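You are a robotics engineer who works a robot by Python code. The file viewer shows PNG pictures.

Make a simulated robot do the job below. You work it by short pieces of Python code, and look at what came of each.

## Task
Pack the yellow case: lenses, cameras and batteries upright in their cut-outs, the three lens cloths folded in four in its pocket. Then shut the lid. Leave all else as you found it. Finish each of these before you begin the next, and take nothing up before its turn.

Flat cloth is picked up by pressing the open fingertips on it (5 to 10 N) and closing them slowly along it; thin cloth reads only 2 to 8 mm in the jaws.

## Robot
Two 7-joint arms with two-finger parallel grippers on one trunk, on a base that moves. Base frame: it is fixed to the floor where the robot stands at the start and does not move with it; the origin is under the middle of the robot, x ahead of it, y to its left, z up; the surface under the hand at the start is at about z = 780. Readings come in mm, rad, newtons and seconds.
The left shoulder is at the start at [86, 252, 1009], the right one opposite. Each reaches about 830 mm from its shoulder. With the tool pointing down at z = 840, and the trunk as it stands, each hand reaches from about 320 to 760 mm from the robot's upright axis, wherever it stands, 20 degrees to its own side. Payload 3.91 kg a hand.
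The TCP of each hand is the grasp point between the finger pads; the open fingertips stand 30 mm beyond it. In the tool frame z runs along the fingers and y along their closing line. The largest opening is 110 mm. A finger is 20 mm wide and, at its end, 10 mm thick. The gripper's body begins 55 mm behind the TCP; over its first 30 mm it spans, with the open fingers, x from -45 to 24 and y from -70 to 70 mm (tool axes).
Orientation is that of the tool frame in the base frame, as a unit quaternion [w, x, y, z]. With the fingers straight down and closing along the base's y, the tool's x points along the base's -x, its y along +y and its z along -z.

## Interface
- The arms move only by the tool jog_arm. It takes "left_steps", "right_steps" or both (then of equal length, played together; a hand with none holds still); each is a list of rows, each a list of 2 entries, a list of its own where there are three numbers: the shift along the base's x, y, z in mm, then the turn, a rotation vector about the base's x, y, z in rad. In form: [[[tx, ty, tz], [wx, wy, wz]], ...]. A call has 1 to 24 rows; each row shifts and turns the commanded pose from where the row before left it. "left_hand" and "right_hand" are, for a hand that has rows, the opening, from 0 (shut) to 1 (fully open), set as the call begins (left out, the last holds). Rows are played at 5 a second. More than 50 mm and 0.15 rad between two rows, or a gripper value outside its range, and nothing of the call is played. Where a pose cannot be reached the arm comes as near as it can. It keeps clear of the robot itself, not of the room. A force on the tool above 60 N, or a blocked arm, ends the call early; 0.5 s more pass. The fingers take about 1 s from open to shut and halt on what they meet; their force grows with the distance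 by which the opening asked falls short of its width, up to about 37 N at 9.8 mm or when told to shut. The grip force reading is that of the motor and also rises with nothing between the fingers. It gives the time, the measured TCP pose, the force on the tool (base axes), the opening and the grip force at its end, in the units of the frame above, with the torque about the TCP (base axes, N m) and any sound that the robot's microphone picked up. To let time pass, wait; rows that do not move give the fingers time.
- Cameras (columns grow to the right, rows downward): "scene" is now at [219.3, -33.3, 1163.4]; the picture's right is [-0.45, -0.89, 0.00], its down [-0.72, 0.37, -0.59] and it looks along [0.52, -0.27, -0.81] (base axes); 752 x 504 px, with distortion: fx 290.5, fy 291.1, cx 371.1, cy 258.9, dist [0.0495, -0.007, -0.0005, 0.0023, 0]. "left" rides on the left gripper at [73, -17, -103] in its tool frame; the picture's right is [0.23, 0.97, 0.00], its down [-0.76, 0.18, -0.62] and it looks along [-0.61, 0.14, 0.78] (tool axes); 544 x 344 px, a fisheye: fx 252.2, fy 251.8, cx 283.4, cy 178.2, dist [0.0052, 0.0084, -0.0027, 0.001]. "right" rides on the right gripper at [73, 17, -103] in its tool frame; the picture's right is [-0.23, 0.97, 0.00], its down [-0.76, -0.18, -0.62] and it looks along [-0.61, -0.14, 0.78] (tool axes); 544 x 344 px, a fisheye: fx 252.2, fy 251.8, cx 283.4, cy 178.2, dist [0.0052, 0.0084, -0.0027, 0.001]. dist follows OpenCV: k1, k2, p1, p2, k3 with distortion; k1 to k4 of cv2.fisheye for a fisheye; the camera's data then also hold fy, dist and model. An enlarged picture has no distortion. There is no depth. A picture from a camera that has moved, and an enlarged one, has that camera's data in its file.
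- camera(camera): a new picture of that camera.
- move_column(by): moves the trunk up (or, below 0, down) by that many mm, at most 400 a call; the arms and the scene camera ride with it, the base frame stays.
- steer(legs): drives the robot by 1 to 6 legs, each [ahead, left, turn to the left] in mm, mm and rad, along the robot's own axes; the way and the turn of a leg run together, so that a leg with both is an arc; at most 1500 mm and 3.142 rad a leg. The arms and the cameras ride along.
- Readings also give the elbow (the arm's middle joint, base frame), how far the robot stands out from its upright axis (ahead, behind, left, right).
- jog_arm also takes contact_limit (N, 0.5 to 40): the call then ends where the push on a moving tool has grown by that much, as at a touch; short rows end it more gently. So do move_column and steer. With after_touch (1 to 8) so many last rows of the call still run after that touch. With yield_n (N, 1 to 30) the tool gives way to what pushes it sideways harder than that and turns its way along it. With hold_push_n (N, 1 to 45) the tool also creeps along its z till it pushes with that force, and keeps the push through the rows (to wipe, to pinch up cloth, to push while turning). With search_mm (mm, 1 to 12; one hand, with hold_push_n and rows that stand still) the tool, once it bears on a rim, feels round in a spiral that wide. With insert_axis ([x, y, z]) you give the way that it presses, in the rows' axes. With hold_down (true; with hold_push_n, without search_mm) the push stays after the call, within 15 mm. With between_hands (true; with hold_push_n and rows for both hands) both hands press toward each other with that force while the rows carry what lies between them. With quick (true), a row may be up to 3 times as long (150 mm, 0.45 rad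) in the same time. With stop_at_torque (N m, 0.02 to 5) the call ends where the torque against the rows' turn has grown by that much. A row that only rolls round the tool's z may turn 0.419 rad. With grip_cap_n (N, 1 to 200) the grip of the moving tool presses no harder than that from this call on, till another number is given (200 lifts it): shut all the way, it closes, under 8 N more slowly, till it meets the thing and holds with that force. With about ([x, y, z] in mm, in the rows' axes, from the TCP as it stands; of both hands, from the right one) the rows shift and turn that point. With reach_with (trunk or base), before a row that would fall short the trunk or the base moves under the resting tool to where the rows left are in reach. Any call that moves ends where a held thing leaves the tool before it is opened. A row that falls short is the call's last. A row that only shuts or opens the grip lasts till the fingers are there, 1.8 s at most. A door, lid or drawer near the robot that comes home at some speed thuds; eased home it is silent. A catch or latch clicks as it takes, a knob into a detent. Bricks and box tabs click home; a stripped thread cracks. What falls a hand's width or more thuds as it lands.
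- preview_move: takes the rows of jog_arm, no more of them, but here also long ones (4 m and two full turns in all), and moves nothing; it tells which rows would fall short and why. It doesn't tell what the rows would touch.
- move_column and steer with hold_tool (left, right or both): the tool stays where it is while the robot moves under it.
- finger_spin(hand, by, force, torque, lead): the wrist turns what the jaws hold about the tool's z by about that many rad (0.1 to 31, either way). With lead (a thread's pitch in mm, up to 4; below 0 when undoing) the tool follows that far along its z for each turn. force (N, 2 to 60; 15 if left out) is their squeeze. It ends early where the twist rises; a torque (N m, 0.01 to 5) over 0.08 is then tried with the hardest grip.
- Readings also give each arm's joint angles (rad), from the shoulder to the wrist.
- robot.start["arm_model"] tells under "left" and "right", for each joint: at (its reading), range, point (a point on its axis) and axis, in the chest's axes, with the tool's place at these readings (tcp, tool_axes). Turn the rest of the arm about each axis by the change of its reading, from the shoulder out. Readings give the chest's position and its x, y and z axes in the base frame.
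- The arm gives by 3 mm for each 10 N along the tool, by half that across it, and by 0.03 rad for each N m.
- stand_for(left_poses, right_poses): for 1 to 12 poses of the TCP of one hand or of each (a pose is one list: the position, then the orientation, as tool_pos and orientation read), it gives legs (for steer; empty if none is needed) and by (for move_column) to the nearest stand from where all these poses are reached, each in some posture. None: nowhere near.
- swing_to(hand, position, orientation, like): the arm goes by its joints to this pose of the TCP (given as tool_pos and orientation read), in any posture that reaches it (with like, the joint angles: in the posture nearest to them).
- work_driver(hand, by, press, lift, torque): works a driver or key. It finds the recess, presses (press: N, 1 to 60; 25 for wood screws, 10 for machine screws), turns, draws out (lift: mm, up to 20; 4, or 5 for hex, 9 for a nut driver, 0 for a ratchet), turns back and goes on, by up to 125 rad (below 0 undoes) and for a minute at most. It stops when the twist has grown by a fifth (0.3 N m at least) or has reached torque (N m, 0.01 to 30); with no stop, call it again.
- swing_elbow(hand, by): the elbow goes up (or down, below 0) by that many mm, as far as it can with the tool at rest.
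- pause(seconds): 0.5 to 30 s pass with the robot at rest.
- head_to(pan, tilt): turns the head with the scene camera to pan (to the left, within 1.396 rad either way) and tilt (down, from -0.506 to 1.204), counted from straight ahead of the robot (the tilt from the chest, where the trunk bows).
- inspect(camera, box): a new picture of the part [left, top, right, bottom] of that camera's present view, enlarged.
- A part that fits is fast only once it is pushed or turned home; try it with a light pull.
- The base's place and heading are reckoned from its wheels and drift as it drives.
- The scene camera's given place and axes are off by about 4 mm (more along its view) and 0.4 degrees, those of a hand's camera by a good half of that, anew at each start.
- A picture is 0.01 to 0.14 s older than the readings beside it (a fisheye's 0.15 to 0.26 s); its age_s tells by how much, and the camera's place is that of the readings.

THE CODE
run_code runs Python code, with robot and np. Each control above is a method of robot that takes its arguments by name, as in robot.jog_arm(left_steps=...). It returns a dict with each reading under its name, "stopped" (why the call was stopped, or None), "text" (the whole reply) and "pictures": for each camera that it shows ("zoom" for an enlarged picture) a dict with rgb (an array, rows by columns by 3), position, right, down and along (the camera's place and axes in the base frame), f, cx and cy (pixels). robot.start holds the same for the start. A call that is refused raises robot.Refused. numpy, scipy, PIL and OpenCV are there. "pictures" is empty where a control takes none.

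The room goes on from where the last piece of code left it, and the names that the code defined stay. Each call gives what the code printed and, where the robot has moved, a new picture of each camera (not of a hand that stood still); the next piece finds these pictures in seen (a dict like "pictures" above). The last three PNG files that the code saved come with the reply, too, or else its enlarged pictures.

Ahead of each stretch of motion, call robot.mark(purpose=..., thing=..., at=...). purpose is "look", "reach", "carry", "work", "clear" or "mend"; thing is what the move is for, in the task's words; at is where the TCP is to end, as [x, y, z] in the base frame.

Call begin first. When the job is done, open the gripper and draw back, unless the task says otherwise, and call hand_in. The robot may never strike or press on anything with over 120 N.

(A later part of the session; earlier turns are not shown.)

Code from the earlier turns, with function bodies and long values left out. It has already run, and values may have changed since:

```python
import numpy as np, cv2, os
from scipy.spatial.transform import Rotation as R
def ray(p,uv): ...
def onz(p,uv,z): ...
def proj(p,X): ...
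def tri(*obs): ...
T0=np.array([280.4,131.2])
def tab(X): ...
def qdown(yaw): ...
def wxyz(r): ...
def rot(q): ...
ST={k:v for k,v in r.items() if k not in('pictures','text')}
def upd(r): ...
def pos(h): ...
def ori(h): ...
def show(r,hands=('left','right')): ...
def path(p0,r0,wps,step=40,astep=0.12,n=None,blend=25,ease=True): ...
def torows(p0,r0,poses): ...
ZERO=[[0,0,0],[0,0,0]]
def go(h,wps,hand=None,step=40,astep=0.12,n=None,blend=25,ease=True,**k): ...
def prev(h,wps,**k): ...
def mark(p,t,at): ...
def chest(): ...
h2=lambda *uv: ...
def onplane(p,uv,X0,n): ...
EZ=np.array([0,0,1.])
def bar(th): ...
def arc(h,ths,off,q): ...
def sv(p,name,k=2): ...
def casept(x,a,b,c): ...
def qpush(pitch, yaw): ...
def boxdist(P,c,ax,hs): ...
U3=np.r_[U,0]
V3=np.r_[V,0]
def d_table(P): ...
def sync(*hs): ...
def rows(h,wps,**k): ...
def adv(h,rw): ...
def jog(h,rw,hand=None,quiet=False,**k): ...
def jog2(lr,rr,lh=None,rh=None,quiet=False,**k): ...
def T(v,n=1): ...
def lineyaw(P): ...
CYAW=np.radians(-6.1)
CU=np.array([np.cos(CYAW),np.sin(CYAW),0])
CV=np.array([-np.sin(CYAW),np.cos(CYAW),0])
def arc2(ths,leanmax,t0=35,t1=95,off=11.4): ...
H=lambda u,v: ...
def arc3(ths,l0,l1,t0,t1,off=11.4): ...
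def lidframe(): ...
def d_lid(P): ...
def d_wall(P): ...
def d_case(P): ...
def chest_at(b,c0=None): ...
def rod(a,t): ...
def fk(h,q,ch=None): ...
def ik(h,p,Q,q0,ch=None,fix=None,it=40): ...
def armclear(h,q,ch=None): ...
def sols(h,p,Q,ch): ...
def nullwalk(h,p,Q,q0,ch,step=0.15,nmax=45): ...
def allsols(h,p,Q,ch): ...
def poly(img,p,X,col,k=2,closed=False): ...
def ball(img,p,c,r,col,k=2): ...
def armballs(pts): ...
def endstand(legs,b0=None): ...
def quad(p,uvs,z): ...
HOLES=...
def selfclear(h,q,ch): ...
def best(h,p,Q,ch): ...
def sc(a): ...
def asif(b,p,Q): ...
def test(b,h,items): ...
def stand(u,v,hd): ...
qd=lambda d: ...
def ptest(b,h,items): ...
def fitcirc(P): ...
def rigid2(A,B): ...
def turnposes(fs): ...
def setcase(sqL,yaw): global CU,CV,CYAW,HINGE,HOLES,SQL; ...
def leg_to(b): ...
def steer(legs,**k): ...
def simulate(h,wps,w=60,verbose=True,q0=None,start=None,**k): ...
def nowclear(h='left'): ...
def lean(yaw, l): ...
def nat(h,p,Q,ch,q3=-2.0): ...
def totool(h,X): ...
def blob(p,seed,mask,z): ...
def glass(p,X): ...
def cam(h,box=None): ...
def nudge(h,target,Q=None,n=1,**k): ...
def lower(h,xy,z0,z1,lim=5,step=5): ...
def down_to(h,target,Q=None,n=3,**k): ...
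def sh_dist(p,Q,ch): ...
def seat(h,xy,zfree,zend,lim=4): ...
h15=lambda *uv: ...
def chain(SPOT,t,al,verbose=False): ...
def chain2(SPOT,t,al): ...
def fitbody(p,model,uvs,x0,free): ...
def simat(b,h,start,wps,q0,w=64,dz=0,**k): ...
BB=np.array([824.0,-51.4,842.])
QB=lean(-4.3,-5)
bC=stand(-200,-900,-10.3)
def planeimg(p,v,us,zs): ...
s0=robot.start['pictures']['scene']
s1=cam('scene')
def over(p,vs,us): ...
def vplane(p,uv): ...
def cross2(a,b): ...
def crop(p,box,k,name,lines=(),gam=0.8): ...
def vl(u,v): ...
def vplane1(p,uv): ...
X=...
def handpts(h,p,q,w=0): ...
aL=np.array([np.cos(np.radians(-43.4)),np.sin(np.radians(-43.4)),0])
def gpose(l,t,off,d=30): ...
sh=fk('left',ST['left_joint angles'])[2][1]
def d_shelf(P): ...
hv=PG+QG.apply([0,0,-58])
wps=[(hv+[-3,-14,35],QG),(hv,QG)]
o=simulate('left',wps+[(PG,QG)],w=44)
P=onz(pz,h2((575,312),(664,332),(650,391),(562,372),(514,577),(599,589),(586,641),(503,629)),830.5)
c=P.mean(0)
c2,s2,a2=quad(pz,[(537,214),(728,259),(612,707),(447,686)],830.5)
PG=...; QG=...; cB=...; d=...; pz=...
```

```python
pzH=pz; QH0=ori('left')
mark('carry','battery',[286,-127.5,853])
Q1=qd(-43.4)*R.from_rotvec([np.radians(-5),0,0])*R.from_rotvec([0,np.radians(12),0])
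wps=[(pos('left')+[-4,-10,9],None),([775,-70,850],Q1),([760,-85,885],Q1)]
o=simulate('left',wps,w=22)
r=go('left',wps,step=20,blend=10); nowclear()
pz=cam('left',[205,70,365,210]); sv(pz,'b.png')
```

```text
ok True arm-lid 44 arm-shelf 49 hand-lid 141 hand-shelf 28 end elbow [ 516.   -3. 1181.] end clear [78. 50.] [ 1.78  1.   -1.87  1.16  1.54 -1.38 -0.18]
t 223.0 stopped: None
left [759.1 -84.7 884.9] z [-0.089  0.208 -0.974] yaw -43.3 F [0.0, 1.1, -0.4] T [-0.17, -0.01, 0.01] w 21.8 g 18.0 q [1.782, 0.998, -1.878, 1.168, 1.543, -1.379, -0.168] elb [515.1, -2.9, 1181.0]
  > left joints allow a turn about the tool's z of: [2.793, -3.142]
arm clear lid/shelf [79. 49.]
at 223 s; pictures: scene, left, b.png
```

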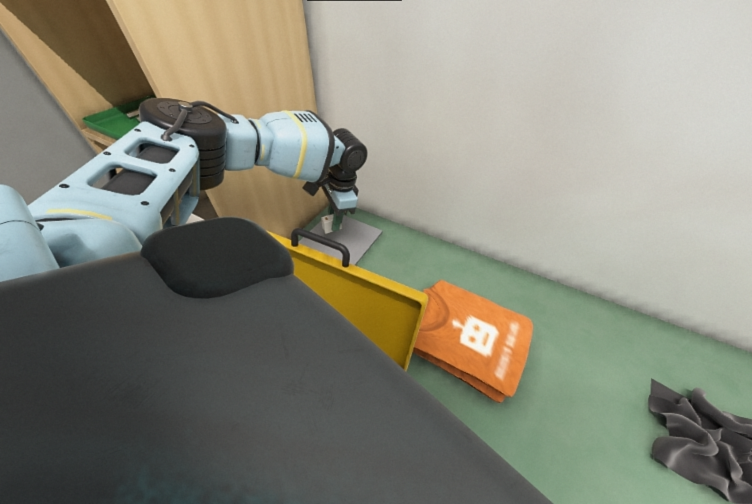

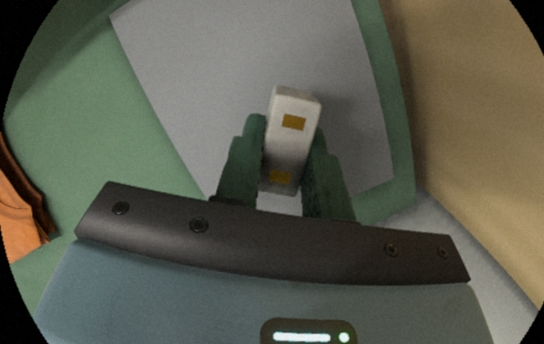

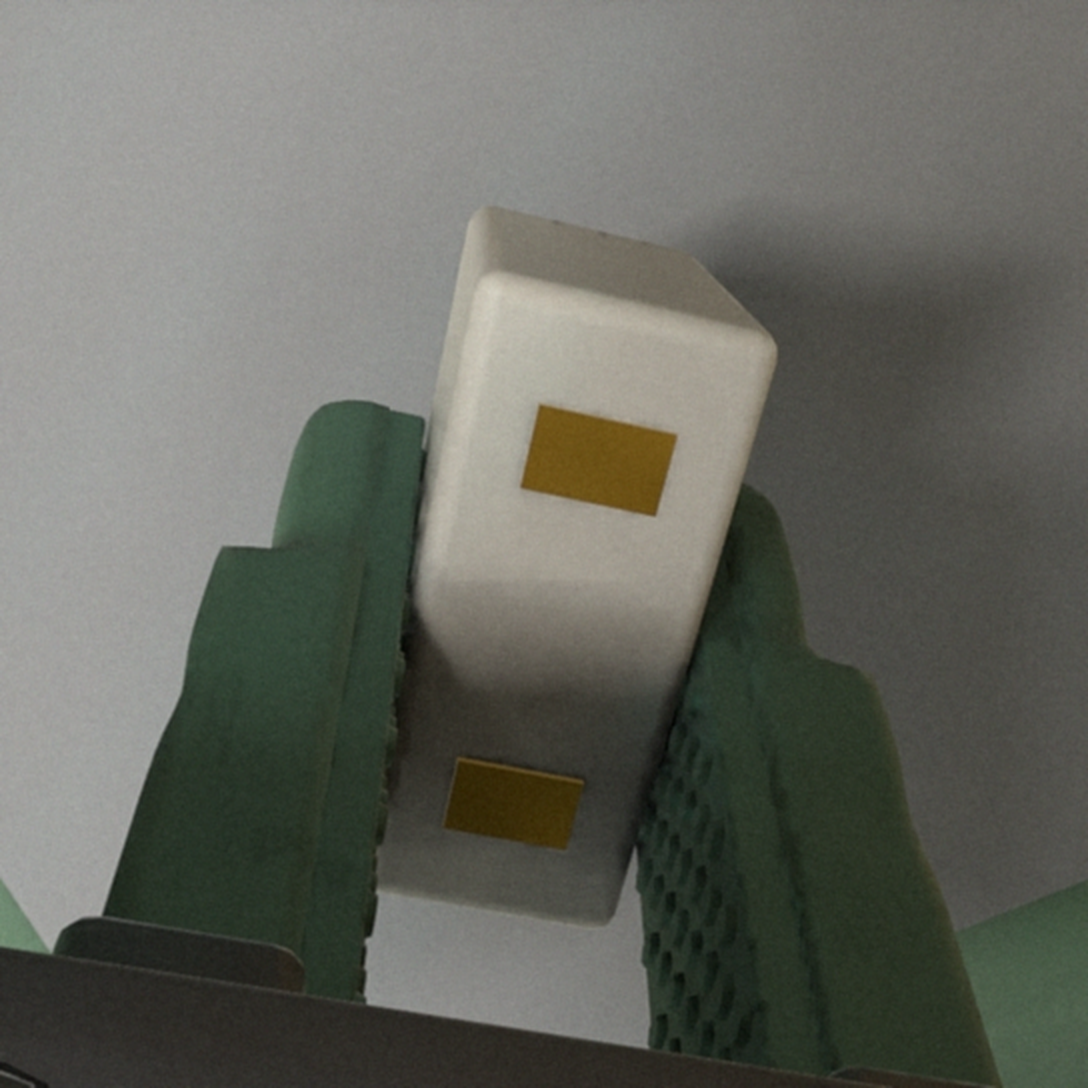

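```python
from scipy.optimize import least_squares
uv=h2((539,404),(677,434),(656,516),(521,488),(459,758),(584,781),(566,849),(444,827),(479,266),(783,341),(611,929),(474,201))
M=np.array([[17.1,-5.2,0],[17.1,5.2,0],[11.1,5.2,0],[11.1,-5.2,0],[-11.1,-5.2,0],[-11.1,5.2,0],[-17.1,5.2,0],[-17.1,-5.2,0],[24.7,-10.9,0],[24.7,10.9,0],[-24.7,10.9,0],[24.7,-10.9,43.5]])
tp,tq=pz['tool']
def res(x): return (proj(pz,tp+tq.apply(x[:3]+R.from_rotvec(x[3:]).apply(M)))-uv).ravel()
s=least_squares(res,[0,0,0,0,-0.2,0]); xB=s.x; print(xB[:3].round(1),np.degrees(xB[3:]).round(1),np.abs(s.fun).max().round(1))
wps=[([745,-100,1000],lean(-55,12)),([720,-110,1120],lean(-70,12)),([690,-105,1160],lean(-85,12))]
o=simulate('left',wps,w=22); prev('left',wps)
for x in o: print(x[0].round(0),np.round(x[2:6]),x[7].round(2))
```

```text
[ 9.5 -0.7 -2.8] [ -0.  -11.3  -0. ] 3.7
ok True arm-lid 86 arm-shelf 39 hand-lid 137 hand-shelf 95 end elbow [ 469.   53. 1269.] end clear [178.  47.] [ 2.31  1.19 -1.72  1.62  1.6  -1.97 -0.71]
10 rows: every row is in reach
[758. -87. 903.] [ 87.  46. 137.  96.] [ 1.82  1.02 -1.87  1.2   1.55 -1.42 -0.2 ]
[753. -92. 939.] [101.  42. 137.  98.] [ 1.89  1.05 -1.86  1.26  1.56 -1.5  -0.25]
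[748. -97. 974.] [115.  40. 147. 100.] [ 1.95  1.07 -1.84  1.31  1.58 -1.58 -0.3 ]
[ 743. -101. 1010.] [128.  40. 155. 103.] [ 2.02  1.09 -1.82  1.35  1.59 -1.66 -0.35]
[ 736. -104. 1046.] [140.  40. 152. 111.] [ 2.09  1.11 -1.8   1.41  1.59 -1.73 -0.4 ]
[ 728. -107. 1081.] [152.  41. 157. 112.] [ 2.15  1.12 -1.78  1.45  1.59 -1.8  -0.45]
[ 720. -109. 1114.] [163.  42. 166. 113.] [ 2.21  1.13 -1.76  1.48  1.6  -1.87 -0.51]
[ 709. -108. 1135.] [170.  44. 162. 110.] [ 2.25  1.15 -1.75  1.54  1.6  -1.92 -0.58]
[ 696. -106. 1152.] [175.  46. 155. 108.] [ 2.29  1.18 -1.73  1.6   1.6  -1.95 -0.67]
[ 690. -105. 1160.] [178.  47. 153. 107.] [ 2.31  1.19 -1.72  1.62  1.6  -1.97 -0.71]
at 223 s; pictures: scene
```

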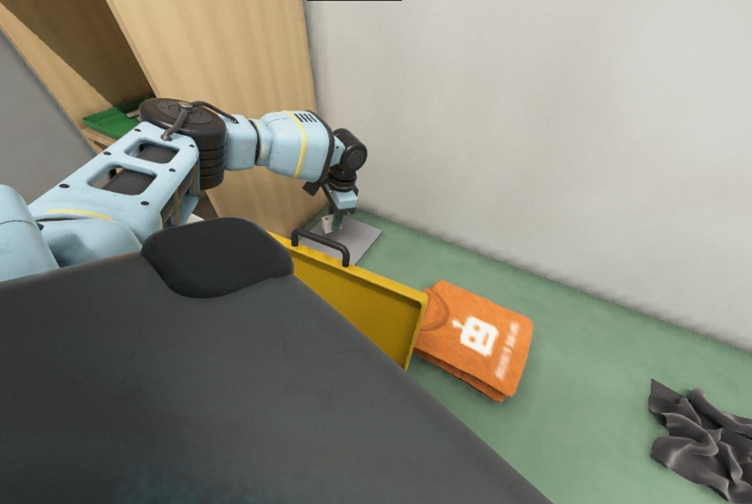

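```python
r=go('left',wps,step=38); nowclear()
if not r['stopped']:
    r=steer([leg_to(bC)]); nowclear()
    QS=lean(-95.7,11.3); print(CYAW)
    hvS=np.array([285,-128.5,900.]); hvS[:2]-=QS.apply(xB[:3])[:2]; print(hvS)
    wps=[([370,-235,1110],QS),([305,-160,1000],QS),(hvS,QS)]
    o=simulate('left',wps,w=22); prev('left',wps)
```

```text
t 225.5 stopped: None
left [ 690.  -104.6 1160.1] z [-0.016  0.206 -0.978] yaw -85.0 F [-0.4, 0.6, -0.5] T [-0.11, -0.06, -0.01] w 21.8 g 18.6 q [2.281, 1.196, -1.693, 1.625, 1.592, -1.974, -0.707] elb [469.2, 53.0, 1267.0]
  > left joints allow a turn about the tool's z of: [2.269, -3.665]
arm clear lid/shelf [177.  47.]
t 229.6 stopped: None
left [ 443.  -326.9 1159.9] z [-0.055  0.198 -0.979] yaw -73.7 F [-0.1, 0.6, -0.4] T [-0.12, -0.02, 0.0] w 21.8 g 18.8 q [2.281, 1.197, -1.693, 1.625, 1.592, -1.974, -0.705] elb [195.0, -215.0, 1267.0]
right [  172.4 -1140.1   932.6] z [ 0.005  0.003 -1.   ] yaw -18.2 F [0.1, 0.1, 0.0] T [-0.01, 0.01, 0.01] w 29.8 g 0.0 q [-0.471, 1.932, 0.323, 2.292, 1.44, -1.031, 1.084] elb [-38.1, -1300.9, 1282.1]
base [-81.3, -720.2, -0.192] uv [-204. -902.] chest [-61.4, -727.3, 1218.4]
arm clear lid/shelf [230. 389.]
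-0.09773843811168245
[ 284.825 -137.311  900.   ]
ok True arm-lid 179 arm-shelf 356 hand-lid 94 hand-shelf 319 end elbow [ -12. -151. 1180.] end clear [180. 357.] [ 2.09  1.9  -2.1   1.85  1.21 -1.3  -1.43]
11 rows: every row is in reach
at 230 s; pictures: scene, right, left
```

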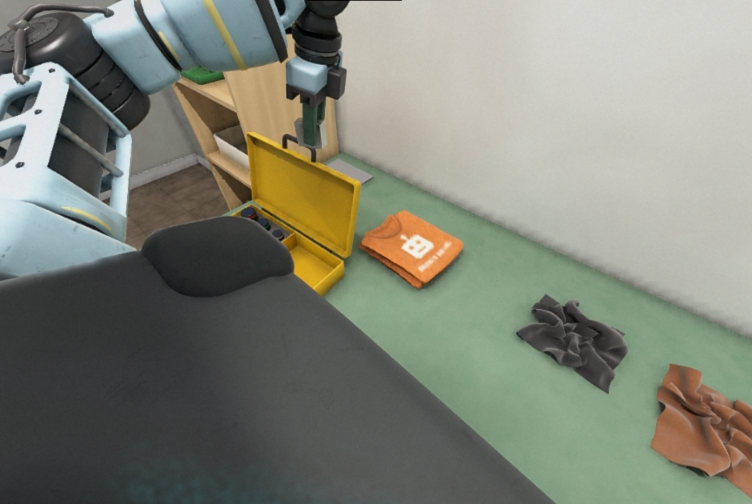

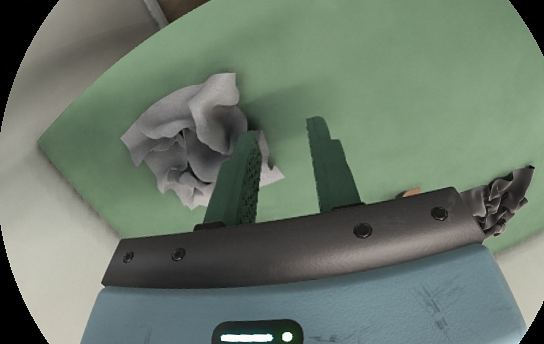

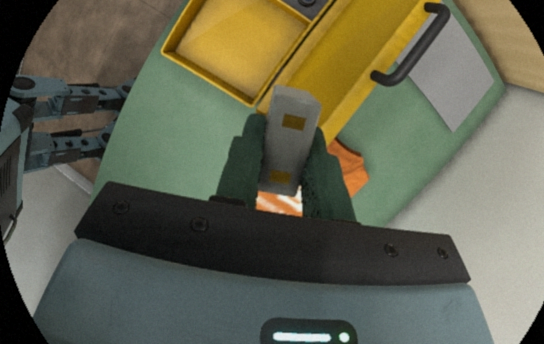

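```python
pPock=cam('left',[150,0,350,130])
hvS=np.array([284.8,-140,928.])
r=go('left',[([370,-235,1110],QS),([305,-160,1010],QS),(hvS,QS)],step=40)
p=cam('left'); sv(p,'a.png')
pz=cam('left',[215,10,385,150]); sv(pz,'b.png')
```

```text
t 232.5 stopped: None
left [ 285.3 -140.5  928.3] z [ 0.019  0.195 -0.981] yaw -95.6 F [-0.4, 0.7, -0.1] T [-0.12, -0.04, 0.0] w 21.8 g 17.7 q [2.093, 1.918, -2.012, 1.888, 1.225, -1.388, -1.443] elb [-19.0, -151.1, 1180.9]
  > left joints allow a turn about the tool's z of: [1.571, -4.712]
at 233 s; pictures: scene, left, a.png, b.png
```

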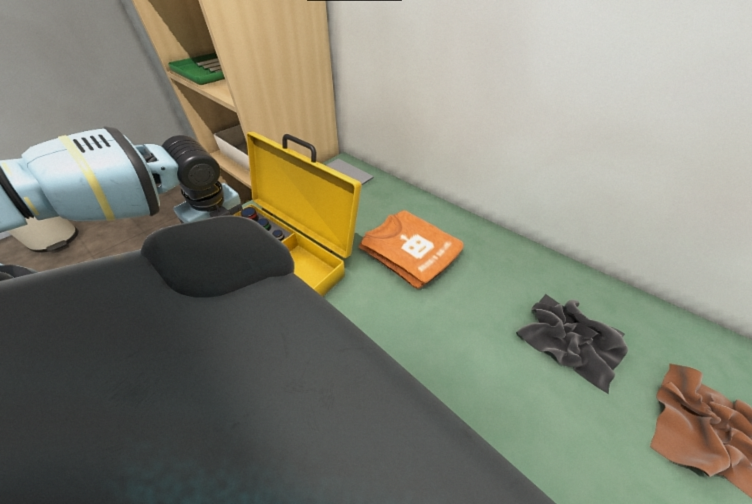

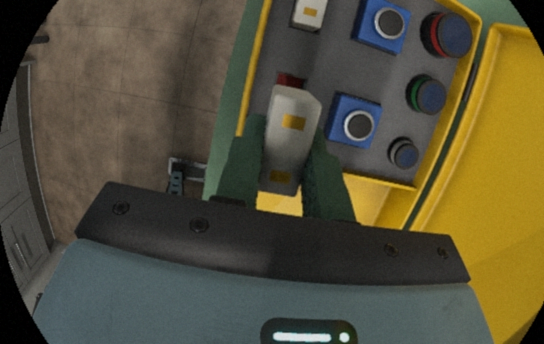

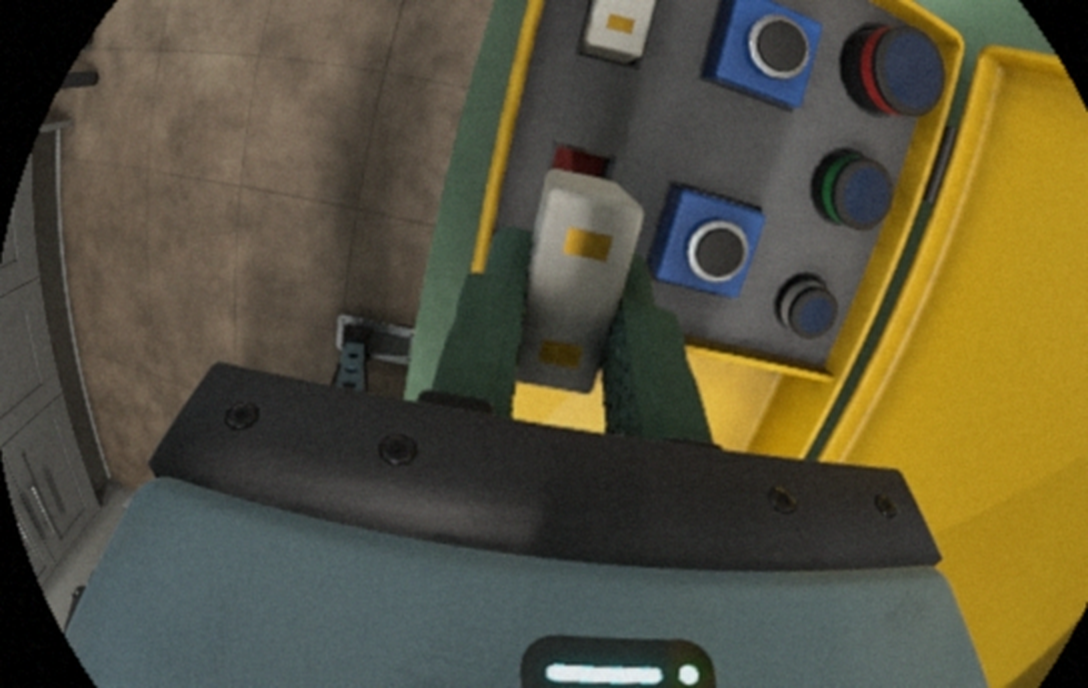

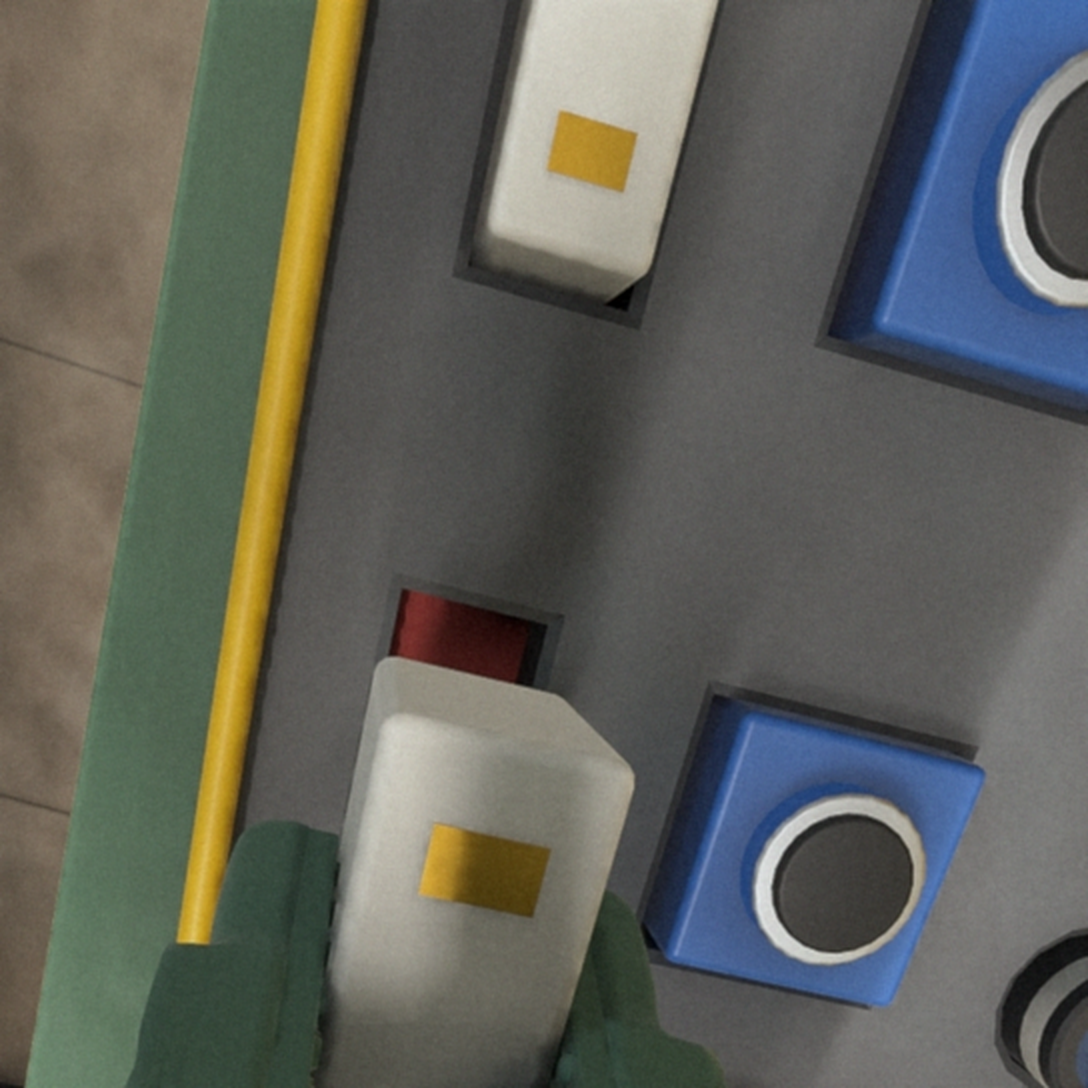

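```python
S=onz(pz,h2((395,573),(566,613),(453,275),(642,330),(709,681),(816,345)),820.3); print(S.round(1))
W=onz(pz,h2((365,5),(232,835),(318,5),(178,940)),839); print(W.round(1))
e=(S[0]+S[1])/2; print('slot end',e,'width',np.linalg.norm(S[1]-S[0]),np.linalg.norm(S[3]-S[2]))
dv=(S[2]+S[3])/2-e; print('yaw',np.degrees(np.arctan2(-dv[0],dv[1])),np.linalg.norm(dv), 'wall yaw',np.degrees(np.arctan2(-(W[0]-W[1])[0],(W[0]-W[1])[1])))
slot=e-CV*28; print('slot',slot,'to wall',(slot-W[1])@CU,'to camera cut-out',(S[4]-slot)@CU, 'old',HOLES['slR'])
bc=pos('left')+ori('left').apply(xB[:3]+R.from_rotvec(xB[3:]).apply([0,0,43.5])); print('battery bottom',bc, ori('left').apply(R.from_rotvec(xB[3:]).apply([0,0,1])))
```

```text
[[ 279.7 -102.2  820.3]
 [ 307.3 -104.6  820.3]
 [ 283.5  -62.8  820.3]
 [ 311.7  -65.8  820.3]
 [ 332.3 -111.9  820.3]
 [ 337.5  -64.3  820.3]]
[[ 268.5  -39.8  839. ]
 [ 258.4 -141.1  839. ]
 [ 263.   -40.5  839. ]
 [ 250.8 -158.9  839. ]]
slot end [ 293.509 -103.419  820.3  ] width 27.651380551535045 28.31509650381684
yaw -5.9751472149562845 39.31143291113477 wall yaw -5.731784828390591
slot [ 290.776 -131.285  820.3  ] to wall 31.294547582343974 to camera cut-out 39.430909024448866 old [ 283.937 -129.297  820.3  ]
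battery bottom [ 285.478 -131.67   889.447] [ 0.  0. -1.]
at 233 s; pictures: none, as the robot has not moved
```

```python
xy=(slot-(bc-pos('left')))[:2]; print(xy)
r=down_to('left',[xy[0],xy[1],868],None,n=3)
p_=pos('left')
r=jog('left',[[[float((xy[0]-p_[0])*0.8),float((xy[1]-p_[1])*0.8),-5.],[0,0,0]]]+T([0,0,852.5-p_[2]+5],2),contact_limit=4)
pz=cam('left',[205,50,385,210]); sv(pz,'b.png')
```

```text
[ 290.598 -140.115]
t 233.5 stopped: None
left [ 290.6 -139.2  868.1] z [ 0.02   0.195 -0.981] yaw -95.7 F [-0.6, 0.6, -0.3] T [-0.1, -0.08, -0.01] w 21.8 g 18.0 q [2.075, 1.829, -2.203, 1.794, 1.201, -1.182, -1.388] elb [8.1, -150.1, 1182.9]
  > left joints allow a turn about the tool's z of: [1.571, -4.712]
t 234.6 stopped: None
left [ 290.2 -139.9  852.8] z [ 0.016  0.195 -0.981] yaw -95.5 F [-0.9, 2.4, 0.4] T [-0.06, -0.08, -0.04] w 21.8 g 17.9 q [2.0, 1.785, -2.215, 1.766, 1.21, -1.103, -1.354] elb [19.1, -149.9, 1191.0]
  > left joints allow a turn about the tool's z of: [1.571, -4.363]
at 235 s; pictures: scene, left, b.png
```

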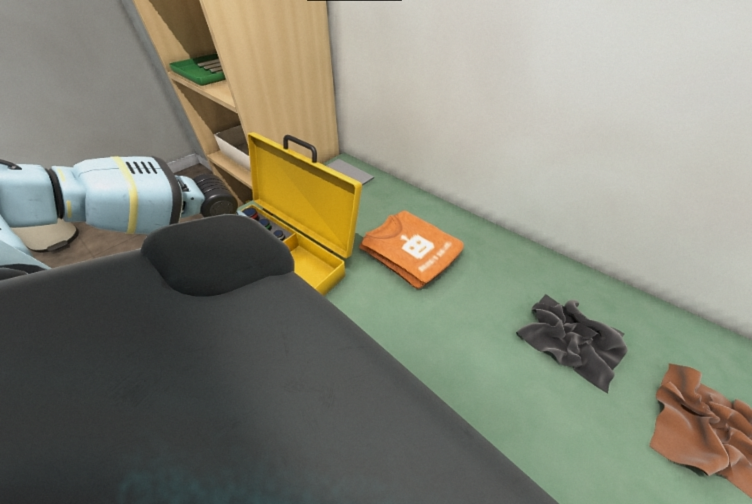

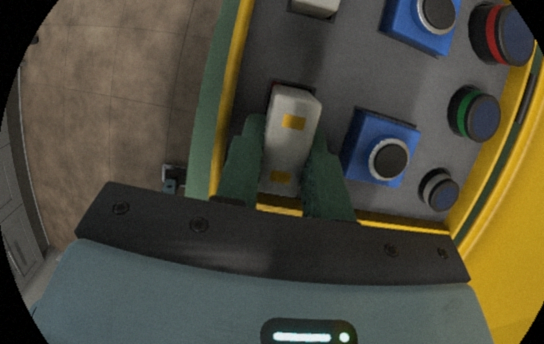

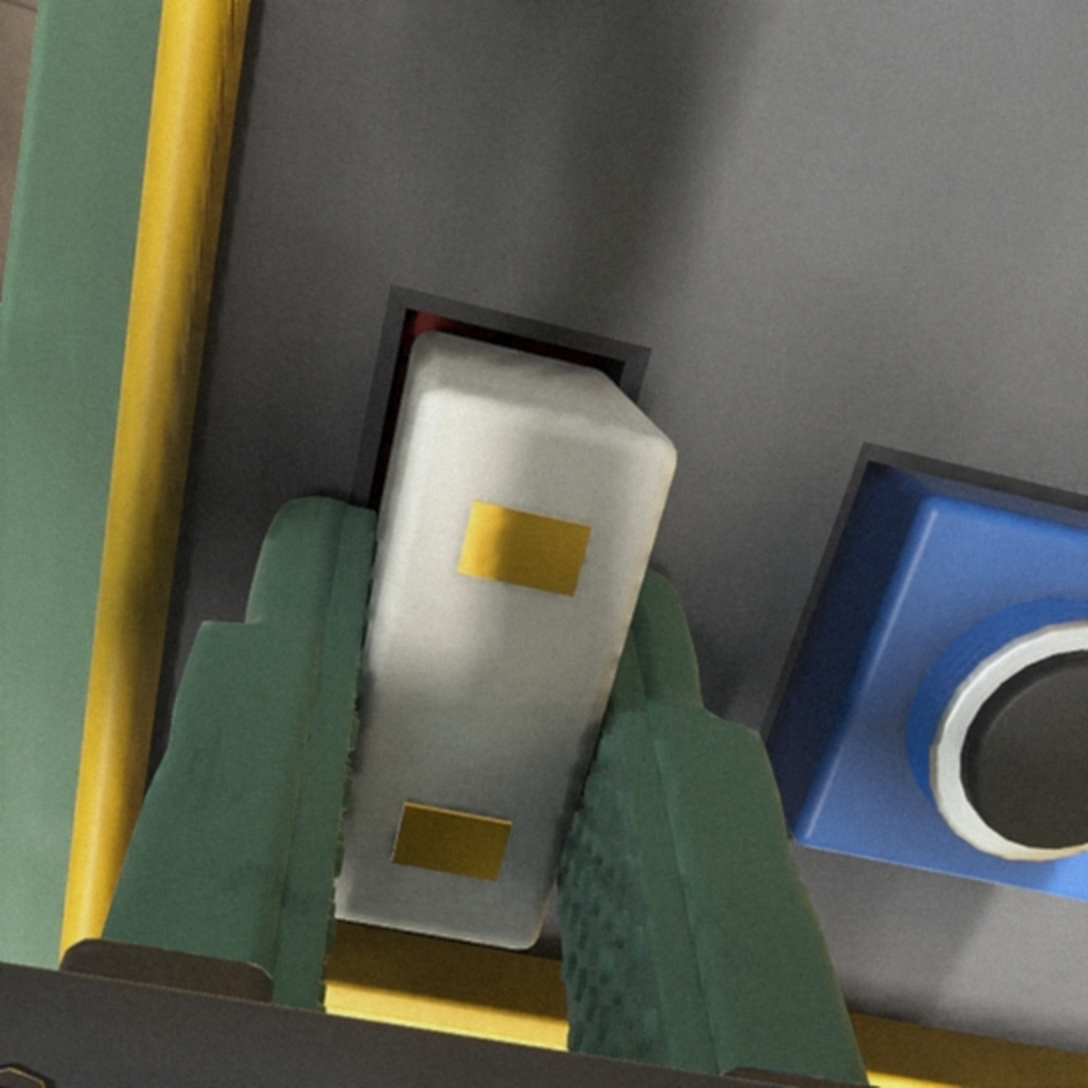

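```python
mark('clear','battery',[290.5,-139,930])
r=jog('left',[[[0.3,1.0,0],[0,0,0]],ZERO,ZERO],hand=28/110)
pz=cam('left',[205,50,385,210]); sv(pz,'b.png')
```

```text
t 235.5 stopped: None
left [ 291.1 -139.6  852.8] z [ 0.018  0.196 -0.98 ] yaw -95.7 F [-0.6, 0.9, 0.4] T [-0.14, -0.08, -0.02] w 27.8 g 0.1 q [2.0, 1.782, -2.215, 1.763, 1.211, -1.101, -1.356] elb [19.9, -149.9, 1191.1]
  > left joints allow a turn about the tool's z of: [1.571, -4.363]
at 235 s; pictures: scene, left, b.png
```

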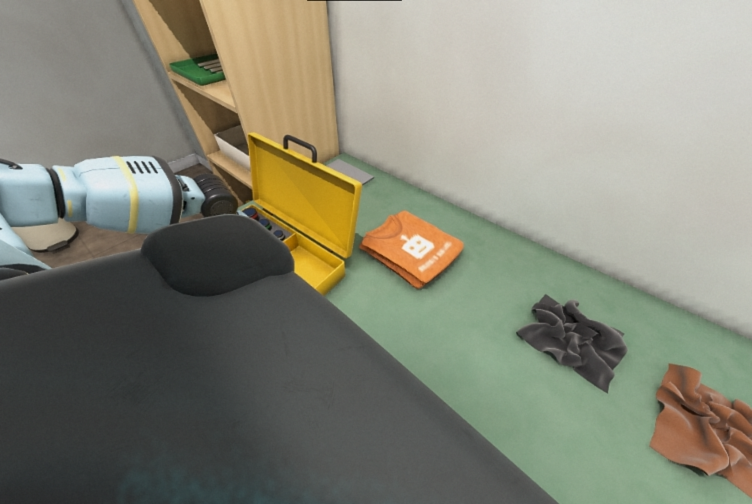

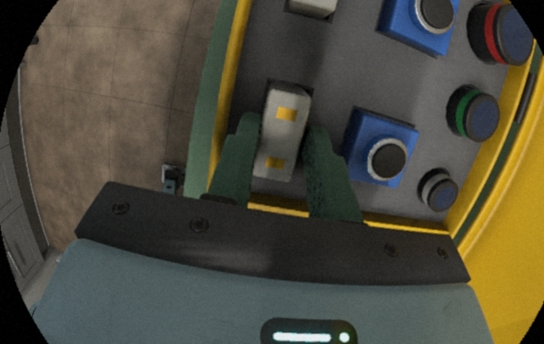

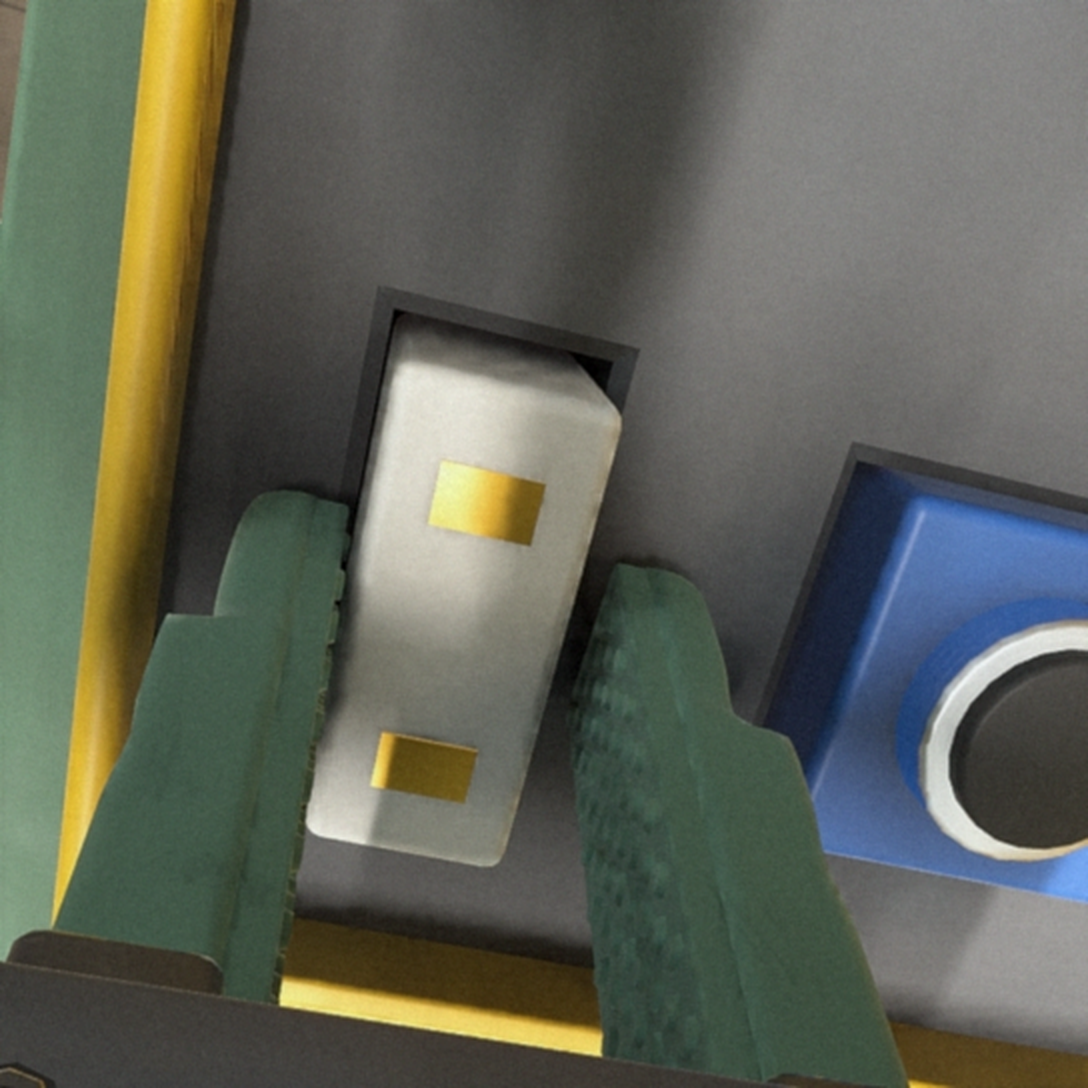

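```python
uv=h2((441,460),(546,484),(530,546),(428,523),(381,731),(478,748),(465,802),(370,787))
def res(x): return (proj(pz,x[:3]+(qd(-95.7)*R.from_rotvec([0,0,x[3]])).apply(M[:8]))-uv).ravel()
s=least_squares(res,[290,-131,841,0]); print(s.x.round(1),np.abs(s.fun).max().round(1))
r=go('left',[(pos('left')+[0,0,45],None),(pos('left')+[5,-25,110],None)],step=35,blend=10)
p=cam('left'); sv(p,'a.png'); pCase=p
mark('look','lens cloths',pos('left'))
r=upd(robot.head_to(pan=-0.2,tilt=0.75)); sync(); print(r['text'])
s=cam('scene'); sv(s,'b.png')
```

```text
[ 288.9 -132.1  839.8    0. ] 1.8
t 237.5 stopped: None
left [ 296.3 -164.9  962.4] z [ 0.018  0.196 -0.98 ] yaw -95.7 F [-0.6, 0.8, 0.5] T [-0.12, -0.07, -0.02] w 27.8 g 0.0 q [2.025, 1.885, -1.866, 1.957, 1.272, -1.478, -1.377] elb [-8.0, -150.1, 1191.9]
  > left joints allow a turn about the tool's z of: [1.571, -4.363]
time_s: 239.1
left_tool_pos: [296.4, -164.9, 962.5]
left_orientation: [-0.067, 0.738, 0.668, 0.073]
left_wrist_force: [-0.6, 0.7, 0.5]
left_ft_torque: [-0.11, -0.07, -0.02]
left_gripper_width: 27.8
left_grasp_force: 0.1
left_joint angles: [2.025, 1.885, -1.866, 1.957, 1.272, -1.478, -1.377]
left_elbow: [-8.0, -150.1, 1191.9]
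right_tool_pos: [172.2, -1140.1, 932.7]
right_orientation: [0.002, 0.158, 0.987, 0.002]
right_wrist_force: [-0.1, -0.2, 0.0]
right_ft_torque: [0.02, -0.02, 0.01]
right_gripper_width: 29.8
right_grasp_force: 0.1
right_joint angles: [-0.464, 1.929, 0.321, 2.293, 1.44, -1.037, 1.084]
right_elbow: [-39.1, -1302.2, 1280.9]
trunk travel left (down, up): [-467.0, 47.0]
robot x, y, heading: [-81.4, -720.3, -0.192]
stands out: [380.0, 280.0, 700.0, 640.0]
chest position: [-61.1, -727.5, 1217.3]
chest axes: [[0.9356, -0.1753, -0.3063], [0.1842, 0.9829, 0.0], [0.3011, -0.0564, 0.9519]]
head pan, tilt: [-0.199, 0.75]
at 239 s; pictures: scene, left, a.png, b.png
```

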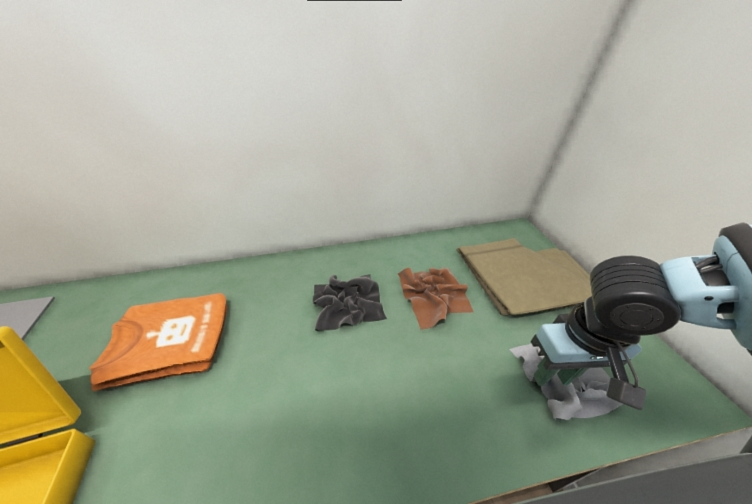

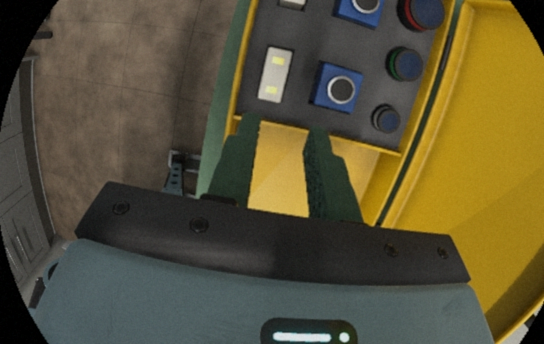

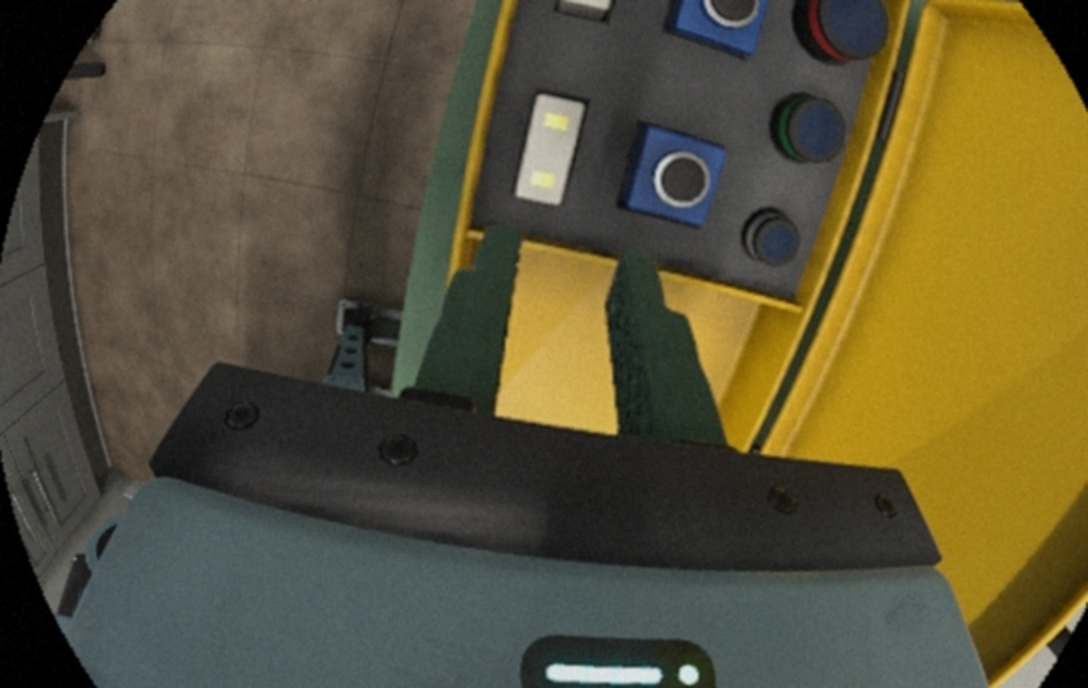

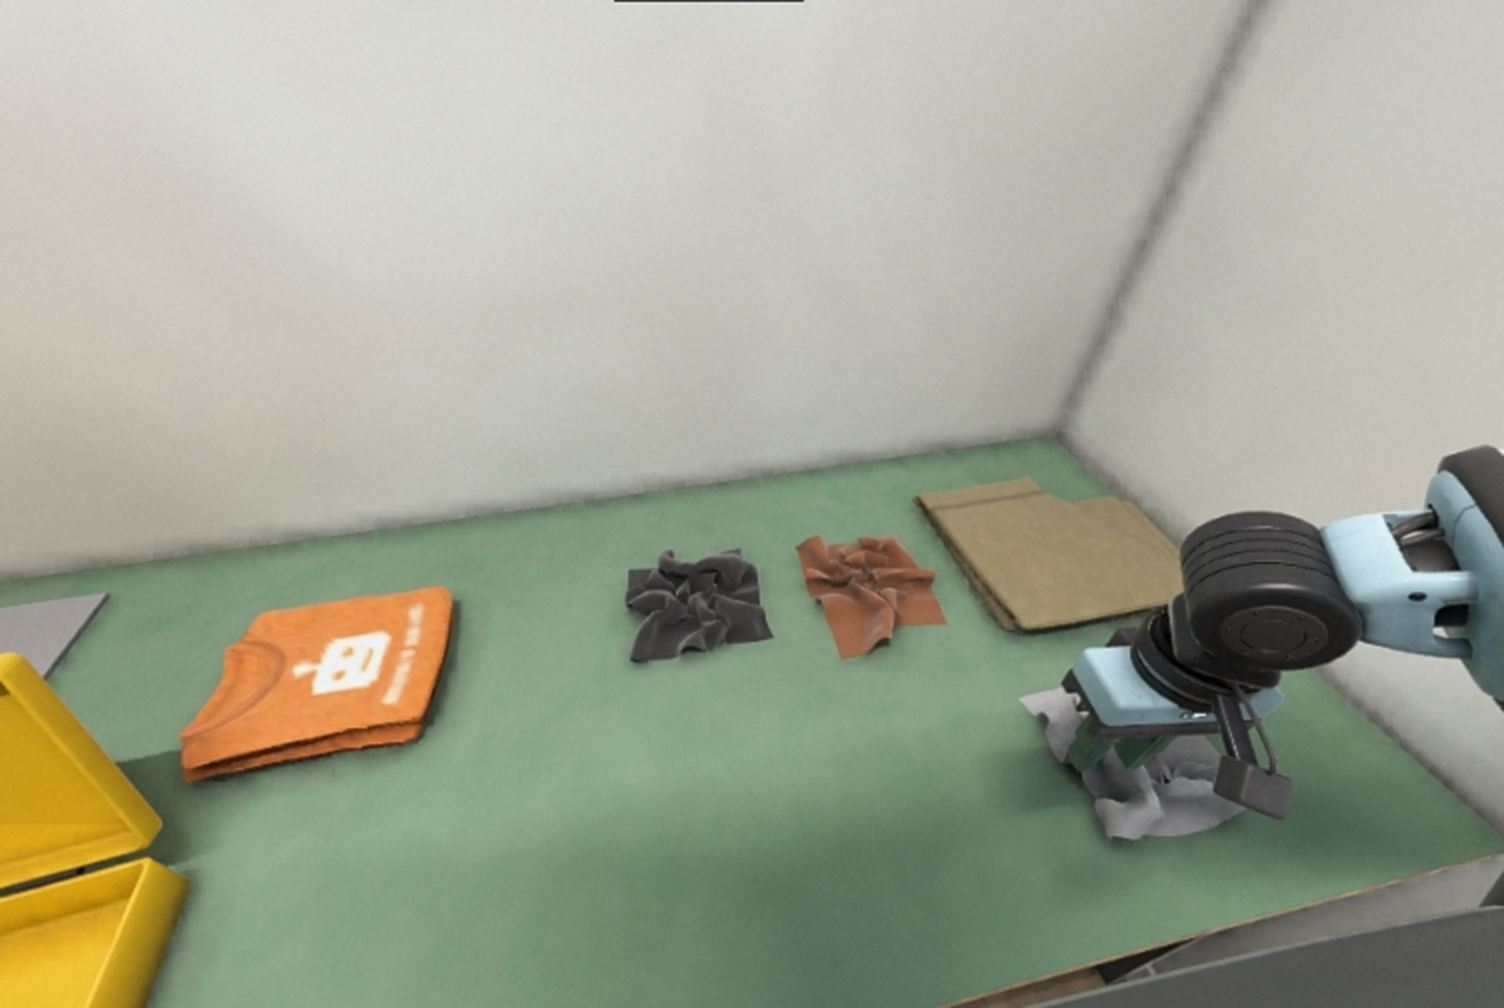

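```python
zg=cam('scene',[300,255,400,345]); sv(zg,'a.png',k=1.5)
zo=cam('scene',[385,250,485,340]); sv(zo,'b.png',k=1.5)
zw=cam('right',[110,55,300,225]); sv(zw,'c.png',k=2)
print(zg['rgb'].shape, s['position'], s['along'])
```

```text
(503, 752, 3) [  65.6 -768.1 1395.6] [ 0.678 -0.275 -0.682]
at 239 s; pictures: a.png, b.png, c.png
```

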